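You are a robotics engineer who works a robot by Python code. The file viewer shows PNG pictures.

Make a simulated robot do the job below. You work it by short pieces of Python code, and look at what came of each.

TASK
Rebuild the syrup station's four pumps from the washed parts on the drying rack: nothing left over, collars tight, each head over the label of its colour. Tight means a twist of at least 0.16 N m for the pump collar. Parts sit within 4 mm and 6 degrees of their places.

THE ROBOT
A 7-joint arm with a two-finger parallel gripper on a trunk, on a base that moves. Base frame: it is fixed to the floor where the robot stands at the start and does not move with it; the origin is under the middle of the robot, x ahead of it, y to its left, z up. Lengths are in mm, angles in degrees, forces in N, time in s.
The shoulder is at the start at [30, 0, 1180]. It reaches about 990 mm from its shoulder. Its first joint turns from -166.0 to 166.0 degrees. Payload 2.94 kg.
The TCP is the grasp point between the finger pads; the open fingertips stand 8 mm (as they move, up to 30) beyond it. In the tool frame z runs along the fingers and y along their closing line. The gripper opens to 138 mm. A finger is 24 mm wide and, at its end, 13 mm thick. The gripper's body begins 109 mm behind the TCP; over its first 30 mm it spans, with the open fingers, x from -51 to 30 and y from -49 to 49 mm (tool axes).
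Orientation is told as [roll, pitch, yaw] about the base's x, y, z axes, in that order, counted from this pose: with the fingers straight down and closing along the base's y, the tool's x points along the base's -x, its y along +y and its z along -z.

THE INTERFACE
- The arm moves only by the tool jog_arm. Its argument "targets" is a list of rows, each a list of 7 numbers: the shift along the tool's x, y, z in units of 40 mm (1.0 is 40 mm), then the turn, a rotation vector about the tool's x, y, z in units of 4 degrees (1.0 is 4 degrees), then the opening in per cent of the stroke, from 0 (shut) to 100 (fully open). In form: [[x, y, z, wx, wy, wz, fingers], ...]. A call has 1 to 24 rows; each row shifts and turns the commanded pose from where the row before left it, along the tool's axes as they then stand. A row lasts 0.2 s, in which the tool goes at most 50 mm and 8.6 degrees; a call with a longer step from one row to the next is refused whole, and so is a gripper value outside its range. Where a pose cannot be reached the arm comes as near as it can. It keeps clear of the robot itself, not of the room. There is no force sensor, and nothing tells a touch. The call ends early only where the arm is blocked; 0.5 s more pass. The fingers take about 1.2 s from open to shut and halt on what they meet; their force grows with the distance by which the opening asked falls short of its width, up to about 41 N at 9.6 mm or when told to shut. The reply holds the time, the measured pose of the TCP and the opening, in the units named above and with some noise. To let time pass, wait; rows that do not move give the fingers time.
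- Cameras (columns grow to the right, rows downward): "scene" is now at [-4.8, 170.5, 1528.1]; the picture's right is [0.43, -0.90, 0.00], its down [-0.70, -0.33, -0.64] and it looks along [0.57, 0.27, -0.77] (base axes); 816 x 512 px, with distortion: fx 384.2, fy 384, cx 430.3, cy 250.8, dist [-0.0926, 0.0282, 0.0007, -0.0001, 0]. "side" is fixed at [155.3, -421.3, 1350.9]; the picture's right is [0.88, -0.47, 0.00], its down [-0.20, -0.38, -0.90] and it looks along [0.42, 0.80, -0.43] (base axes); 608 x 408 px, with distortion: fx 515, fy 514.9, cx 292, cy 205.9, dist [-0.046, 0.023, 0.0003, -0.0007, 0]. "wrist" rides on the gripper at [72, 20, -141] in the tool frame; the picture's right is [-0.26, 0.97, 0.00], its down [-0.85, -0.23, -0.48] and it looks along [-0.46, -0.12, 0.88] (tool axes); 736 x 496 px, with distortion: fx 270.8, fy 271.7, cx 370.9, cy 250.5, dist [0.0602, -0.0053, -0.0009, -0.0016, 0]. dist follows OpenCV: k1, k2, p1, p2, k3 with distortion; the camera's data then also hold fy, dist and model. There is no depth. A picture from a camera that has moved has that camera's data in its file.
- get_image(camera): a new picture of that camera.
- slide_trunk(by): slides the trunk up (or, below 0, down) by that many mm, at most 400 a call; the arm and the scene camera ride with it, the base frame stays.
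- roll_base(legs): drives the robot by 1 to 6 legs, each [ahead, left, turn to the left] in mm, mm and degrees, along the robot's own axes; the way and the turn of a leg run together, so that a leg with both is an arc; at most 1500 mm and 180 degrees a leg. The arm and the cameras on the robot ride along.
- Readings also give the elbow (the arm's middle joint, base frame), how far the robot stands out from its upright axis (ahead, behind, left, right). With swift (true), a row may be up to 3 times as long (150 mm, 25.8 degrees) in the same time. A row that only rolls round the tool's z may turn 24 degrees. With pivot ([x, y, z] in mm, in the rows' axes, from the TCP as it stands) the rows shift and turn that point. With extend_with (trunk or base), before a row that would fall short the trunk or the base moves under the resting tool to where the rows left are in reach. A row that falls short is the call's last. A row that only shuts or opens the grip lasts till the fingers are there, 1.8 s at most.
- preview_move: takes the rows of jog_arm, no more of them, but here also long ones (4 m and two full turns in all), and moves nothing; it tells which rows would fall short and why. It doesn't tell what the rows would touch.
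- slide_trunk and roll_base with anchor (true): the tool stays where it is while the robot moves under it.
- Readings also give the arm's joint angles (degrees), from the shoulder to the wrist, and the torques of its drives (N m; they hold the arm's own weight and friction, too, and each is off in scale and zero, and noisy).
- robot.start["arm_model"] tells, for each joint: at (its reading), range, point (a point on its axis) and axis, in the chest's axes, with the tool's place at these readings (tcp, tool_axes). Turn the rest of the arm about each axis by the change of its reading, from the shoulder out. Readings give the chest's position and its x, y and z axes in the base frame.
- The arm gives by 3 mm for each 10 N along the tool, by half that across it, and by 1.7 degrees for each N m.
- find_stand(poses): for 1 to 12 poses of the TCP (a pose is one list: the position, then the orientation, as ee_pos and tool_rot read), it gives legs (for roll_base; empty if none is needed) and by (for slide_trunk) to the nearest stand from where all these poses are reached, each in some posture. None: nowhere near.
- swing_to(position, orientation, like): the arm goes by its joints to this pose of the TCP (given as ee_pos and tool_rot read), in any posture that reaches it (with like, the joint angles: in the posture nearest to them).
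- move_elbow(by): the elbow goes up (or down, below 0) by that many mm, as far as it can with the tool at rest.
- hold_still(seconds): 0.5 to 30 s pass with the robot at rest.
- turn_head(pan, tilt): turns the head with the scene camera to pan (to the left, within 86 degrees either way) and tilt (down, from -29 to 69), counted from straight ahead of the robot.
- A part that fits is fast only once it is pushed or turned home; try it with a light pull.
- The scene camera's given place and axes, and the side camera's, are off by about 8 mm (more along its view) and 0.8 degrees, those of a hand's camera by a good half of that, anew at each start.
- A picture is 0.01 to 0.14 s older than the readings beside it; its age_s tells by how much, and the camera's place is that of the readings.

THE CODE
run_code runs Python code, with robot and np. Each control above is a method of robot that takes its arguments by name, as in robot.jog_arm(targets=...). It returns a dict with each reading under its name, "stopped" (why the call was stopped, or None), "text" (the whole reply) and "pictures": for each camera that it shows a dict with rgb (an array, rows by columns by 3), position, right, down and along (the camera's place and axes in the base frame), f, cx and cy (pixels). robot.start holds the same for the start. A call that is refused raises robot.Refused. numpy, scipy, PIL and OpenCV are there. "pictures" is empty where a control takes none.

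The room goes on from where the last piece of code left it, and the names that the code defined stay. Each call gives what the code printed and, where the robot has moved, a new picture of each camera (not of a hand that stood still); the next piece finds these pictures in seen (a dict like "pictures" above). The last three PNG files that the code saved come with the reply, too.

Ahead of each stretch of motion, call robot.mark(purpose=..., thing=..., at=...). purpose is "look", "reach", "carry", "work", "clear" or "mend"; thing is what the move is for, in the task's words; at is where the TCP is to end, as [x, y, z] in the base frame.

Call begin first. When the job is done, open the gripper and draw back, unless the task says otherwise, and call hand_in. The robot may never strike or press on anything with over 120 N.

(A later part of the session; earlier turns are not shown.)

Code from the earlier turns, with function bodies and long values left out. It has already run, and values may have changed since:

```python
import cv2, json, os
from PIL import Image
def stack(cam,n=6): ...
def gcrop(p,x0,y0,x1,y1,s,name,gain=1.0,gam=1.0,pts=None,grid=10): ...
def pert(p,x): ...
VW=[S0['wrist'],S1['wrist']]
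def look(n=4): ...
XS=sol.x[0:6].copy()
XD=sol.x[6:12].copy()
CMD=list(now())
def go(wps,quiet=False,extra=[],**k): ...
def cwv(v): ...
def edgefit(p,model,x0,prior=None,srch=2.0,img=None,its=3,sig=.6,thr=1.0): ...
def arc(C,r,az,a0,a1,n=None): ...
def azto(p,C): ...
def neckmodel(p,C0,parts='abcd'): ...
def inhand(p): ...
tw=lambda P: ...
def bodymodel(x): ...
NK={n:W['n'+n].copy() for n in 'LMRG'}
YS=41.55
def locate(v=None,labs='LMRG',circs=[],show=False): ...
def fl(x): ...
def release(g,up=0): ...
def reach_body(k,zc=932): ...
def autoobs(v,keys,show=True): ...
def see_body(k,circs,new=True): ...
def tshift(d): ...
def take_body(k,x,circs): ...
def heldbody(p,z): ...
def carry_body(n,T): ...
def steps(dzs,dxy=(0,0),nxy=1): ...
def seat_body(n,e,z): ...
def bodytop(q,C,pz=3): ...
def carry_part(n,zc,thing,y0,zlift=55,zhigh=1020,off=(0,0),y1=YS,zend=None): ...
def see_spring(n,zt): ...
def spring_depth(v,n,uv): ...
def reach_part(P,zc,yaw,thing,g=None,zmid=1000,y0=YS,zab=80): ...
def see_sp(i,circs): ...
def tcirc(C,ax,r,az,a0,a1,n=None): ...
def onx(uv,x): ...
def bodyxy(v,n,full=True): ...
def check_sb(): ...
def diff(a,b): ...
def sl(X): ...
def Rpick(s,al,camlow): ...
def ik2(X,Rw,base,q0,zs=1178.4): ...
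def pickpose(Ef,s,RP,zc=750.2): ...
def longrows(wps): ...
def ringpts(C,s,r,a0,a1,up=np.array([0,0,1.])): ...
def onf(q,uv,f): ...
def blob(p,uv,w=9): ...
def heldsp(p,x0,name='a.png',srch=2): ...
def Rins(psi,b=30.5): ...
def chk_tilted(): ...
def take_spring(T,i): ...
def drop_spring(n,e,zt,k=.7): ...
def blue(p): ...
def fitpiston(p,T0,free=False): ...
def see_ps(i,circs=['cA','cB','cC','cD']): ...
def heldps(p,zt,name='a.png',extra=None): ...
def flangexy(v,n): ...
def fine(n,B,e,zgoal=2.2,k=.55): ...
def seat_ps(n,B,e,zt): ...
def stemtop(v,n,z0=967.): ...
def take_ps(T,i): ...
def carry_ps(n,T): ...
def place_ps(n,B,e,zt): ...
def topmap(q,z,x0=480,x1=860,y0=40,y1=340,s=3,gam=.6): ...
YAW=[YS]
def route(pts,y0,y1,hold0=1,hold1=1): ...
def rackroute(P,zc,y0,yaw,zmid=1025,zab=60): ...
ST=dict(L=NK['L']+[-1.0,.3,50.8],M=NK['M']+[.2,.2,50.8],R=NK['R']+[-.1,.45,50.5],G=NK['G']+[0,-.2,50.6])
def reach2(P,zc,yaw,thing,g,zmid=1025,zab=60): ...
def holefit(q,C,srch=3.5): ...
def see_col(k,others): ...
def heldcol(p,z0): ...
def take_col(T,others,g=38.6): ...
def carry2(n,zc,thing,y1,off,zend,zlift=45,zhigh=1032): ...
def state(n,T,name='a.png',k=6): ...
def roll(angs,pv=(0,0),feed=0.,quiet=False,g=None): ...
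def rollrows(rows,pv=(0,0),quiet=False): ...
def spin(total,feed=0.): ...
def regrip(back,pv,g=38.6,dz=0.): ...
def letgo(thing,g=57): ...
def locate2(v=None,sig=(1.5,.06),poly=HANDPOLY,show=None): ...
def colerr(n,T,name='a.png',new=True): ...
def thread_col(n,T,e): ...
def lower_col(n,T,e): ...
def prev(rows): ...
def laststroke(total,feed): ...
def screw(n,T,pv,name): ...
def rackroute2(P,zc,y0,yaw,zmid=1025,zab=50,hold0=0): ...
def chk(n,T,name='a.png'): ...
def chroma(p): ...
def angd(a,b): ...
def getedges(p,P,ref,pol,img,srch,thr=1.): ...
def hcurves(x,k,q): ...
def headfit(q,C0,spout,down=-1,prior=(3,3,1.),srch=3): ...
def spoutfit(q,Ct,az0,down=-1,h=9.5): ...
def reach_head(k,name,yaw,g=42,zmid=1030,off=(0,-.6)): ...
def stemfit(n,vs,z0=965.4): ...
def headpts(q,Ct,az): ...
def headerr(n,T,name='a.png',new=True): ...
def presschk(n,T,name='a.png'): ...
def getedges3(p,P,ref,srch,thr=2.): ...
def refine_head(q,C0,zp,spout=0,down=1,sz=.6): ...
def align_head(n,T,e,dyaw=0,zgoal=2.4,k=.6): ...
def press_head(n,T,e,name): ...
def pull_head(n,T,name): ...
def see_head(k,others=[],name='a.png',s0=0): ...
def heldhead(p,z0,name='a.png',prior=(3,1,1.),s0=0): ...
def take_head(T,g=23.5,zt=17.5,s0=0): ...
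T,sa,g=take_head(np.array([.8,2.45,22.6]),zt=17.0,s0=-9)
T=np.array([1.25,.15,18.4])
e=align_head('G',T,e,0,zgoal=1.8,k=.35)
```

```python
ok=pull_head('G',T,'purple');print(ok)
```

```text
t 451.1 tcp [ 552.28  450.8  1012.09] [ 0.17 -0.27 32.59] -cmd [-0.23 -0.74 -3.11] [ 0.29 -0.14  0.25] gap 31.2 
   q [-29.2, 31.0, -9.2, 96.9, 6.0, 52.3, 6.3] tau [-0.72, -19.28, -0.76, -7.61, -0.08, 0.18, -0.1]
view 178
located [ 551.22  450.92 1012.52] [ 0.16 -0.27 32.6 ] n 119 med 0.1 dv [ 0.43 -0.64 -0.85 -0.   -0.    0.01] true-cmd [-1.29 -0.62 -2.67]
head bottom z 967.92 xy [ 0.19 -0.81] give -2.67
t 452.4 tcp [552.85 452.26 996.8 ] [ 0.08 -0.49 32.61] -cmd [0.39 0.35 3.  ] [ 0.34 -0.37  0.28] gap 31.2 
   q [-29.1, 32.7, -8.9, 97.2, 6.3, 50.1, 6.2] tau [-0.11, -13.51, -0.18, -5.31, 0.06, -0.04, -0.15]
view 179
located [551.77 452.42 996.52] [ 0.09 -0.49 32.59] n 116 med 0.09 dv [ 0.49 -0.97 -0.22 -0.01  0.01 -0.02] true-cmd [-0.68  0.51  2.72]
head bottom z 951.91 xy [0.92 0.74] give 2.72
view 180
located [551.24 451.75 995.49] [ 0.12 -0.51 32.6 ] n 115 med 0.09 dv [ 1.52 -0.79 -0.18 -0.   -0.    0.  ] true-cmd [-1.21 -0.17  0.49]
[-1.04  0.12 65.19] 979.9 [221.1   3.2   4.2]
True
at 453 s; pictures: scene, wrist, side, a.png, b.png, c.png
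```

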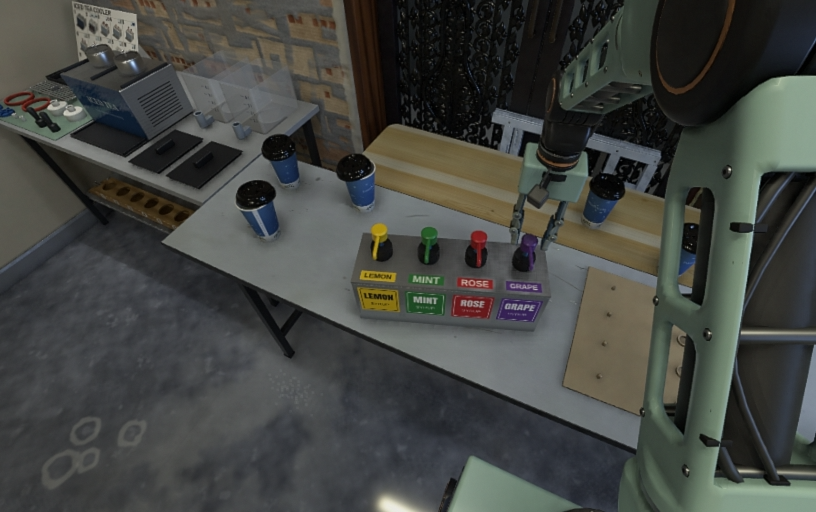

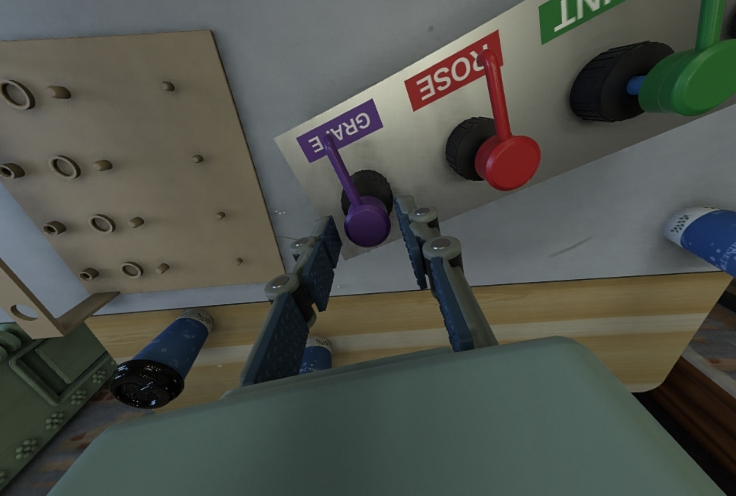

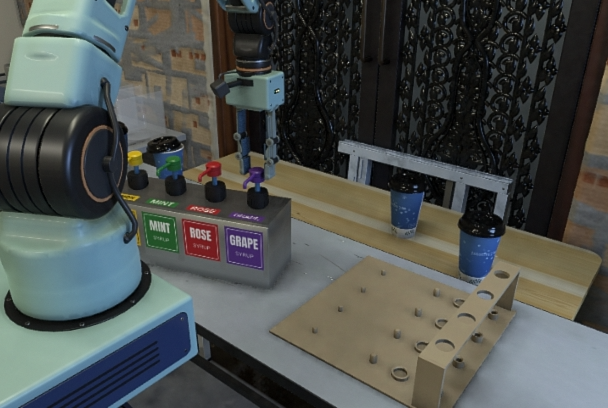

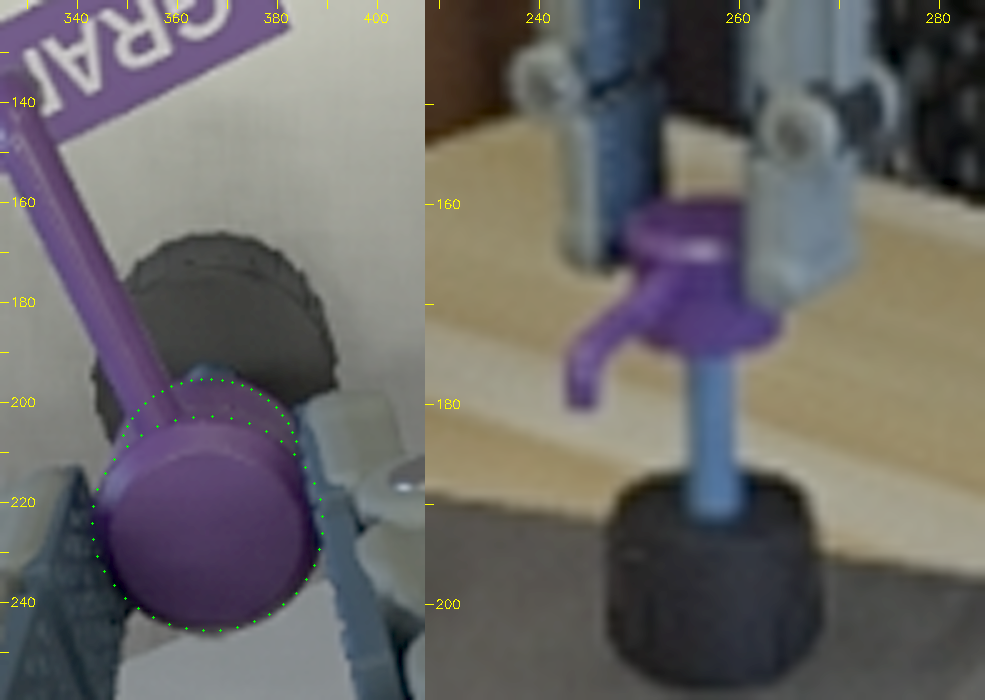

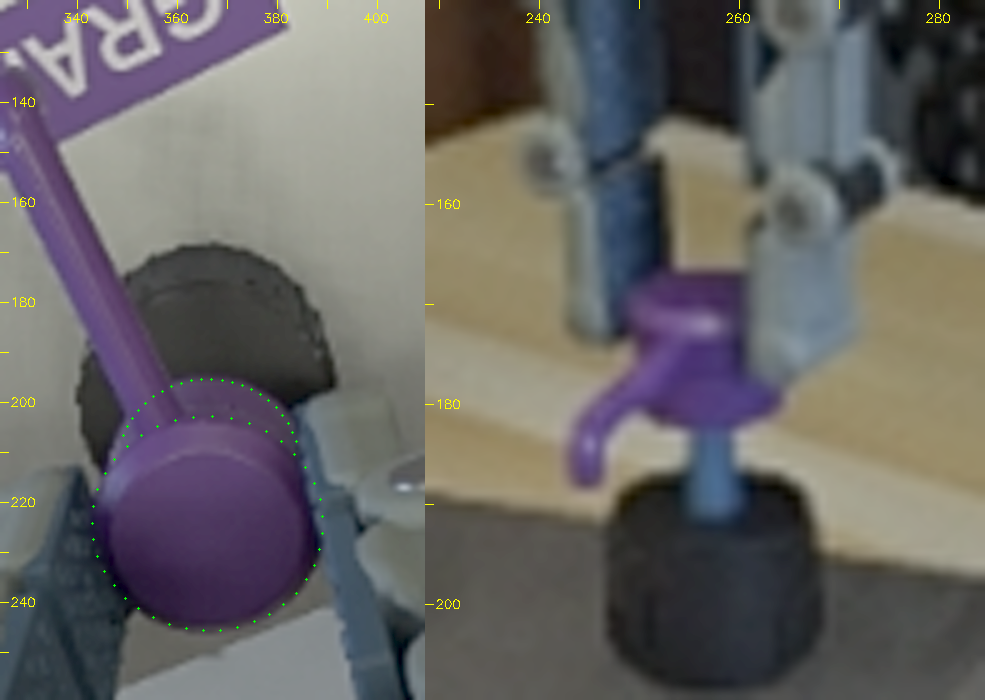

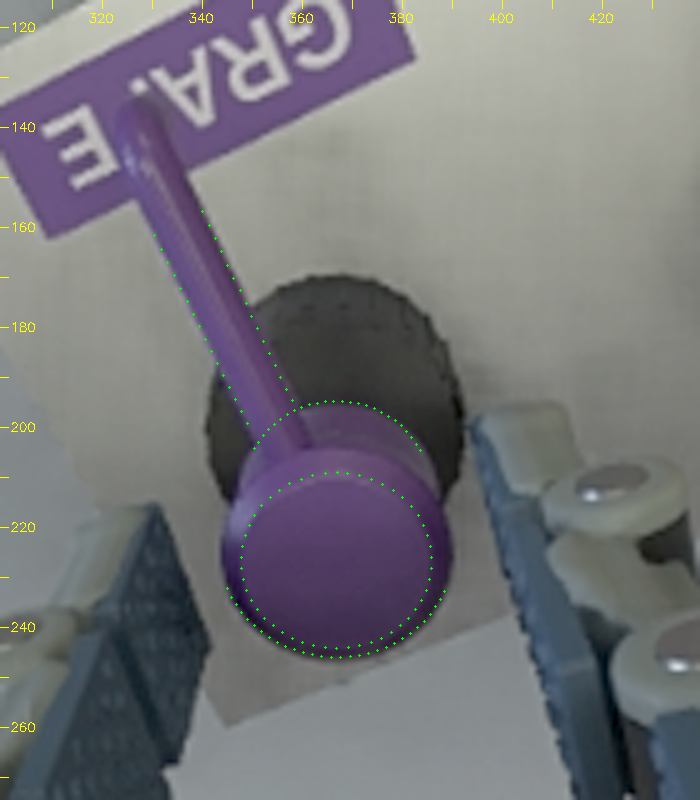

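```python
c=CMD[0].copy();end=[535,405,1140]
robot.mark(purpose='clear',thing='syrup station',at=end)
r=go([([c[0],c[1],1060],YAW[0]),(end,YAW[0])],v=40,acc=8,blend=25,g=100,gspan=(.4,1))
p=look();X,R,q=locate2(poly=np.array([[150,420],[170,250],[260,230],[300,400],[440,360],[450,170],[560,170],[600,340],[736,485],[736,496],[40,496]],np.int32));P=[]
for n in 'LMRG':
    try:
        C,e_,Pp=headfit(q,np.r_[NK[n][:2],978.5],221.55,prior=(3,3,.3));y,P2=spoutfit(q,C,221.55,h=7);print(n,(C-NK[n]).round(2),C[2].round(1),y.round(1));P+=[Pp,P2]
    except Exception as ex: print(n,ex)
ps=pert(stack('side',3),XD);pc=pert(stack('scene',3),XS)
gcrop(ps,105,135,305,295,6,'a.png',gam=.75,pts=np.vstack([headpts(ps,np.r_[NK[n][:2],978.5],221.55) for n in 'LMRG']))
gcrop(pc,340,205,570,340,6,'b.png',gam=.75)
gcrop(p,0,0,736,380,2,'c.png',gam=.7,grid=0)
```

```text
t 455.2 tcp [ 534.85  404.37 1143.32] [ 0.28 -0.64 32.7 ] -cmd [-0.15 -0.63  3.32] [ 0.58 -0.39  0.37] gap 137.7 
   q [-29.7, 15.9, -12.4, 96.9, 3.8, 67.0, 4.9] tau [-0.76, -11.95, -0.1, -6.95, 0.04, 0.31, -0.07]
view 181
located [ 534.17  403.4  1142.41] [ 0.27 -0.62 32.68] n 186 med 0.1 dv [-0.66 -1.23  0.34 -0.01  0.02 -0.01] true-cmd [-0.83 -1.6   2.41]
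L [ 0.52 -0.56 64.81] 979.5 [223.5   3.3   7.1]
M [ 0.86 -0.25 63.79] 978.5 [221.9   3.2   6.8]
R [-0.22 -0.18 63.82] 978.5 [221.1   3.3   8. ]
G [-0.12  0.05 63.84] 978.5 [222.2   3.9   6.8]
at 455 s; pictures: scene, wrist, side, a.png, b.png, c.png
```

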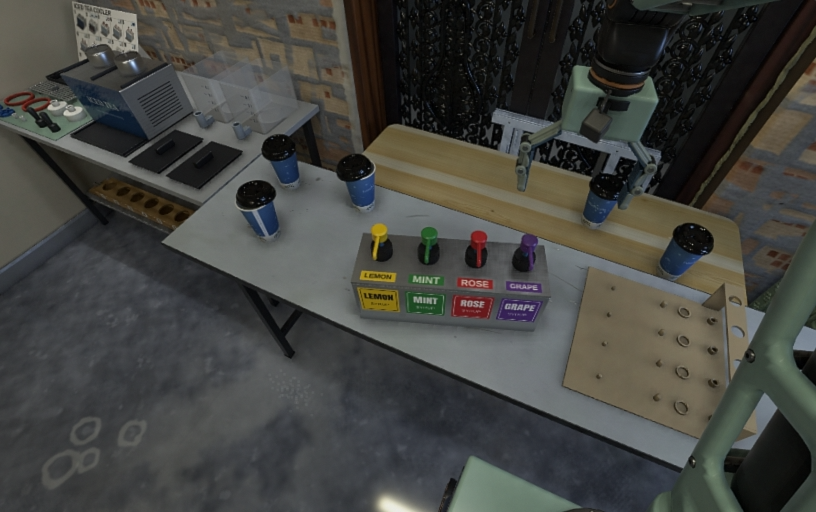

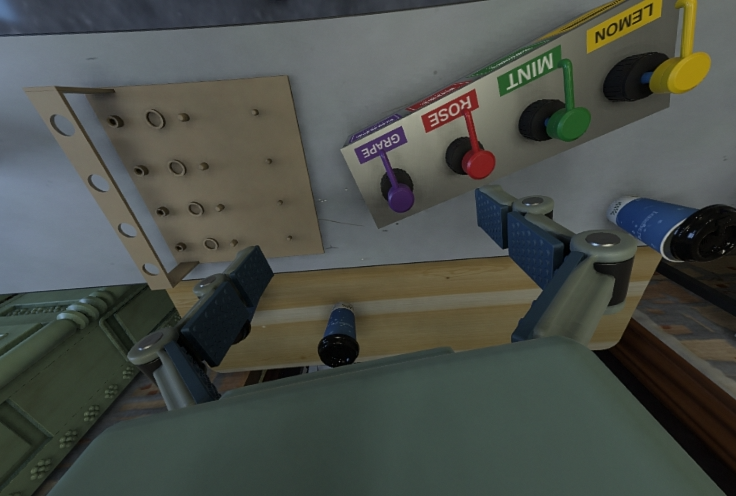

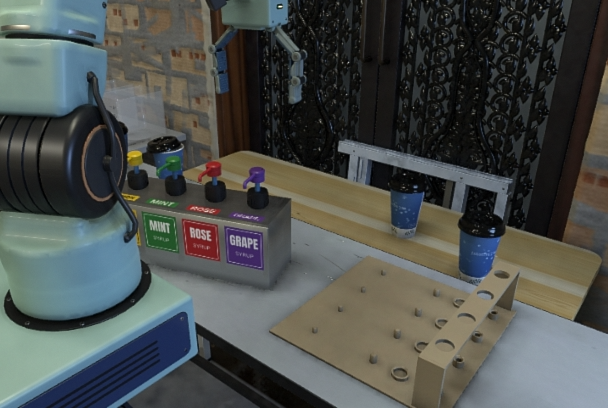

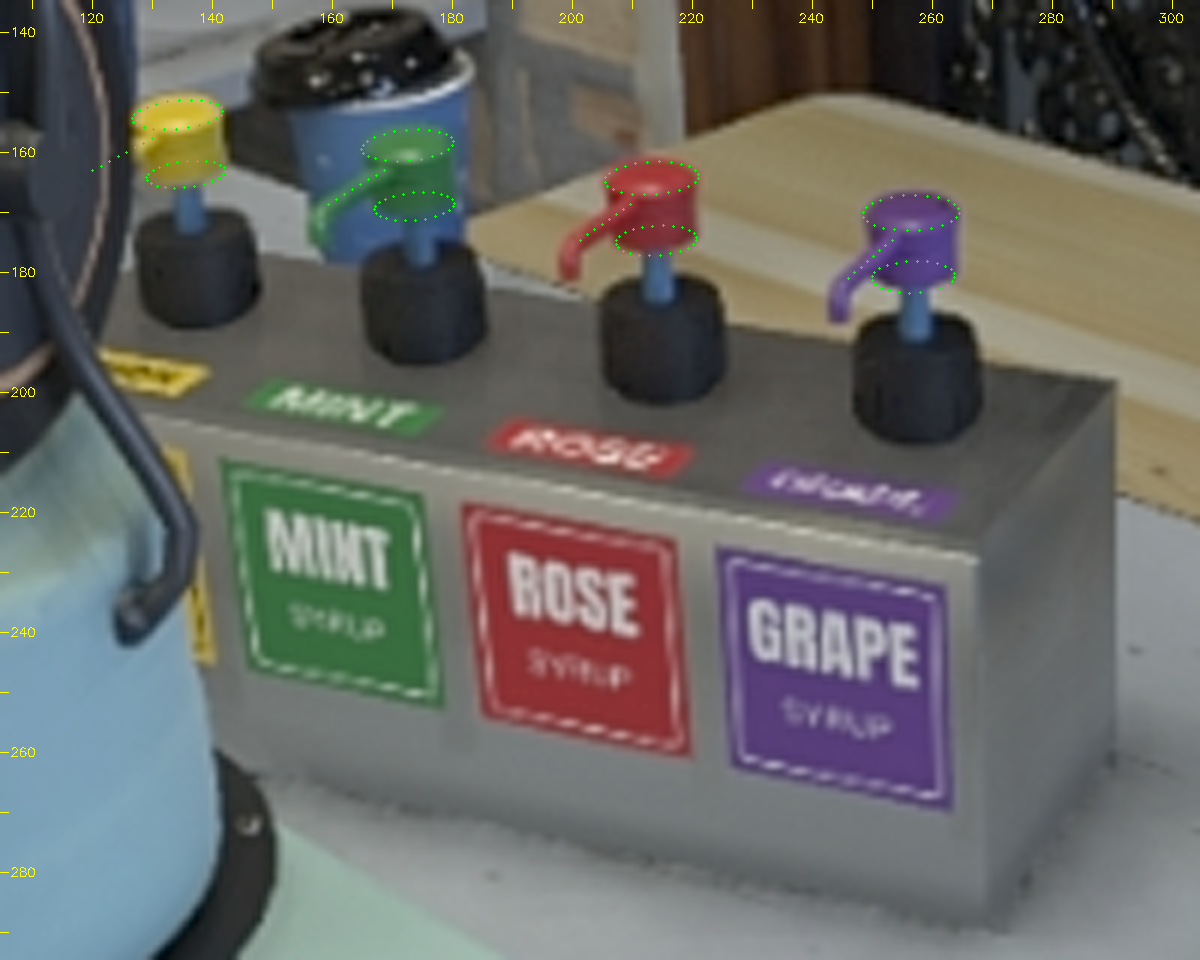

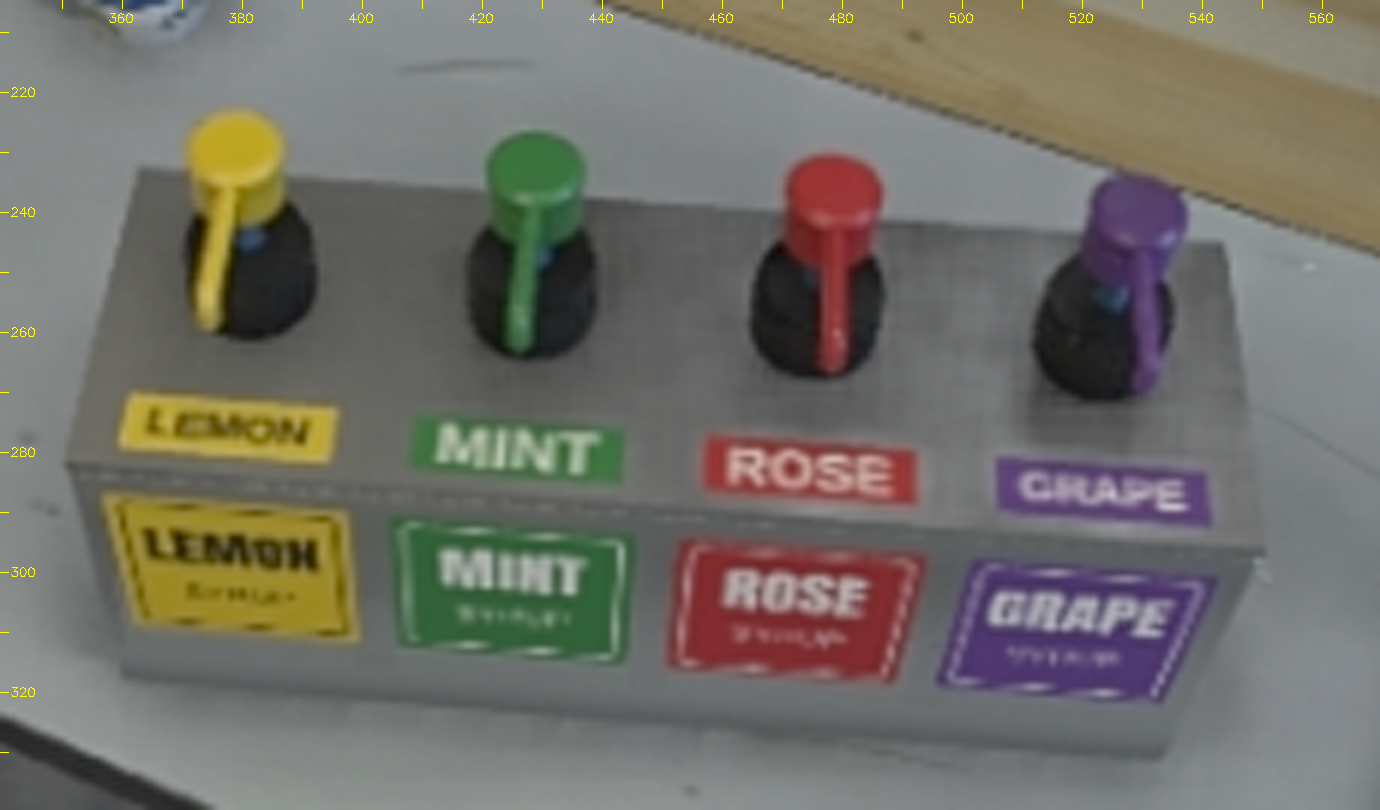

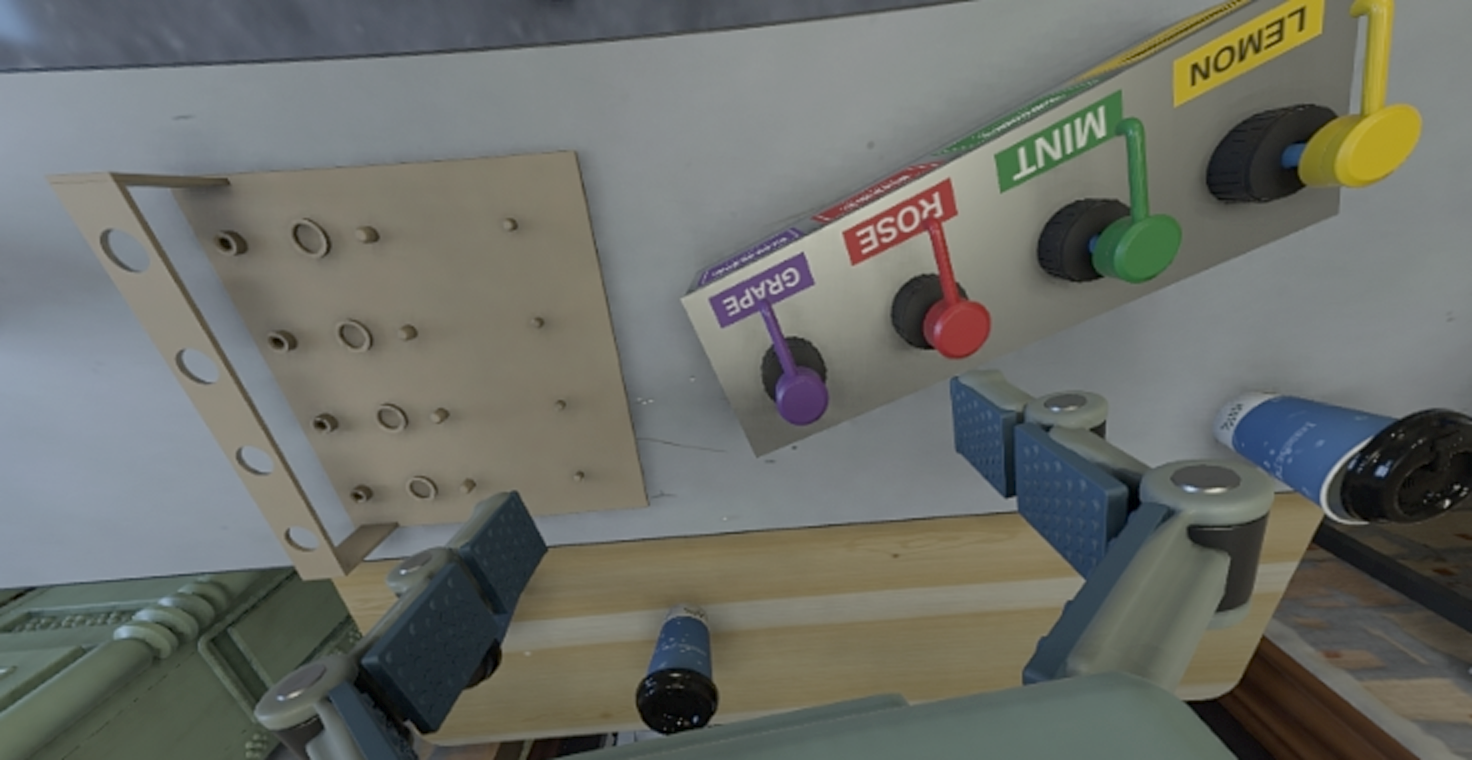

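```python
s0=robot.start['pictures'];print(list(s0))
a=np.hstack([gcrop(s0['side'],130,120,210,200,7,None,gam=.7),gcrop(ps,130,120,210,200,7,None,gam=.7)])
b=np.hstack([cv2.resize(s0['side']['rgb'],(560,376)),cv2.resize(ps['rgb'],(560,376))])
Image.fromarray(np.vstack([a,b])).save('a.png')
```

```text
['scene', 'wrist', 'side']
at 455 s; pictures: a.png
```

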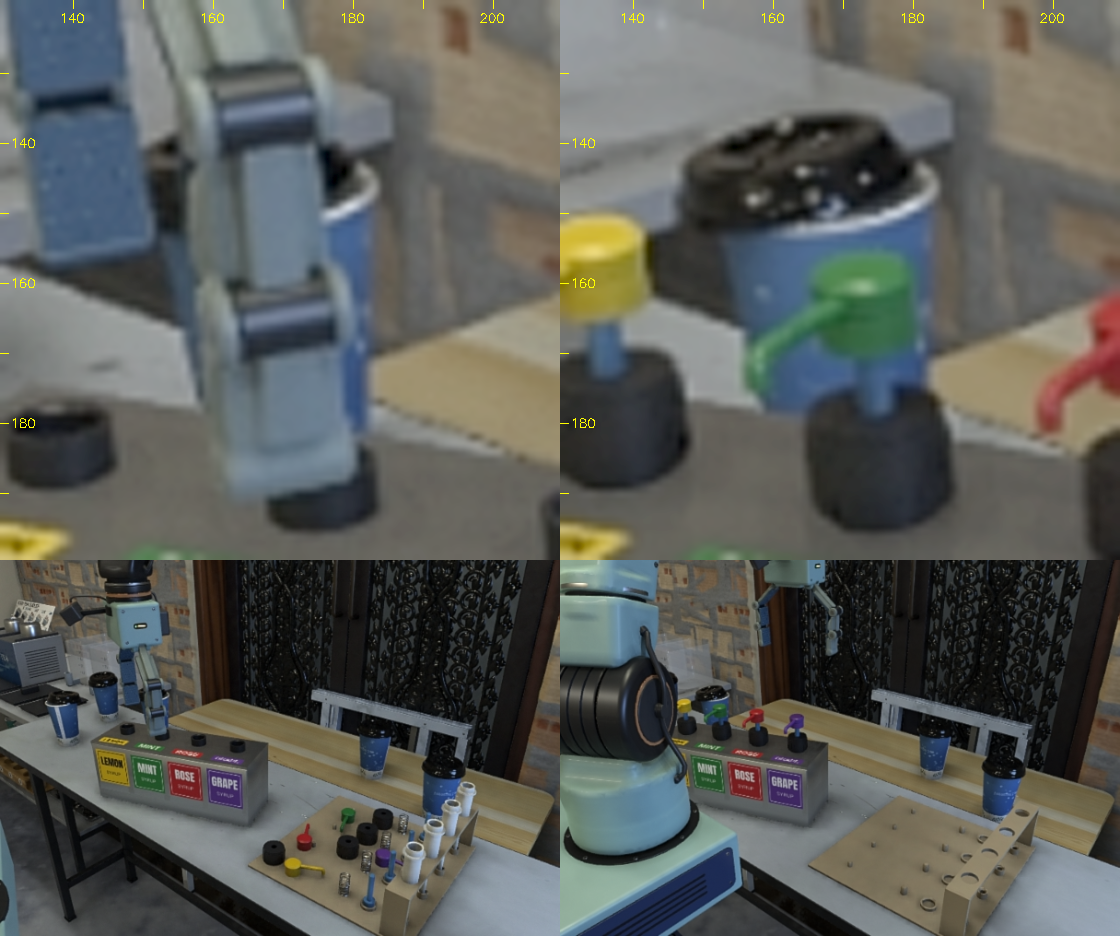

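Request:
hand_in()

```text
Handed in.
```

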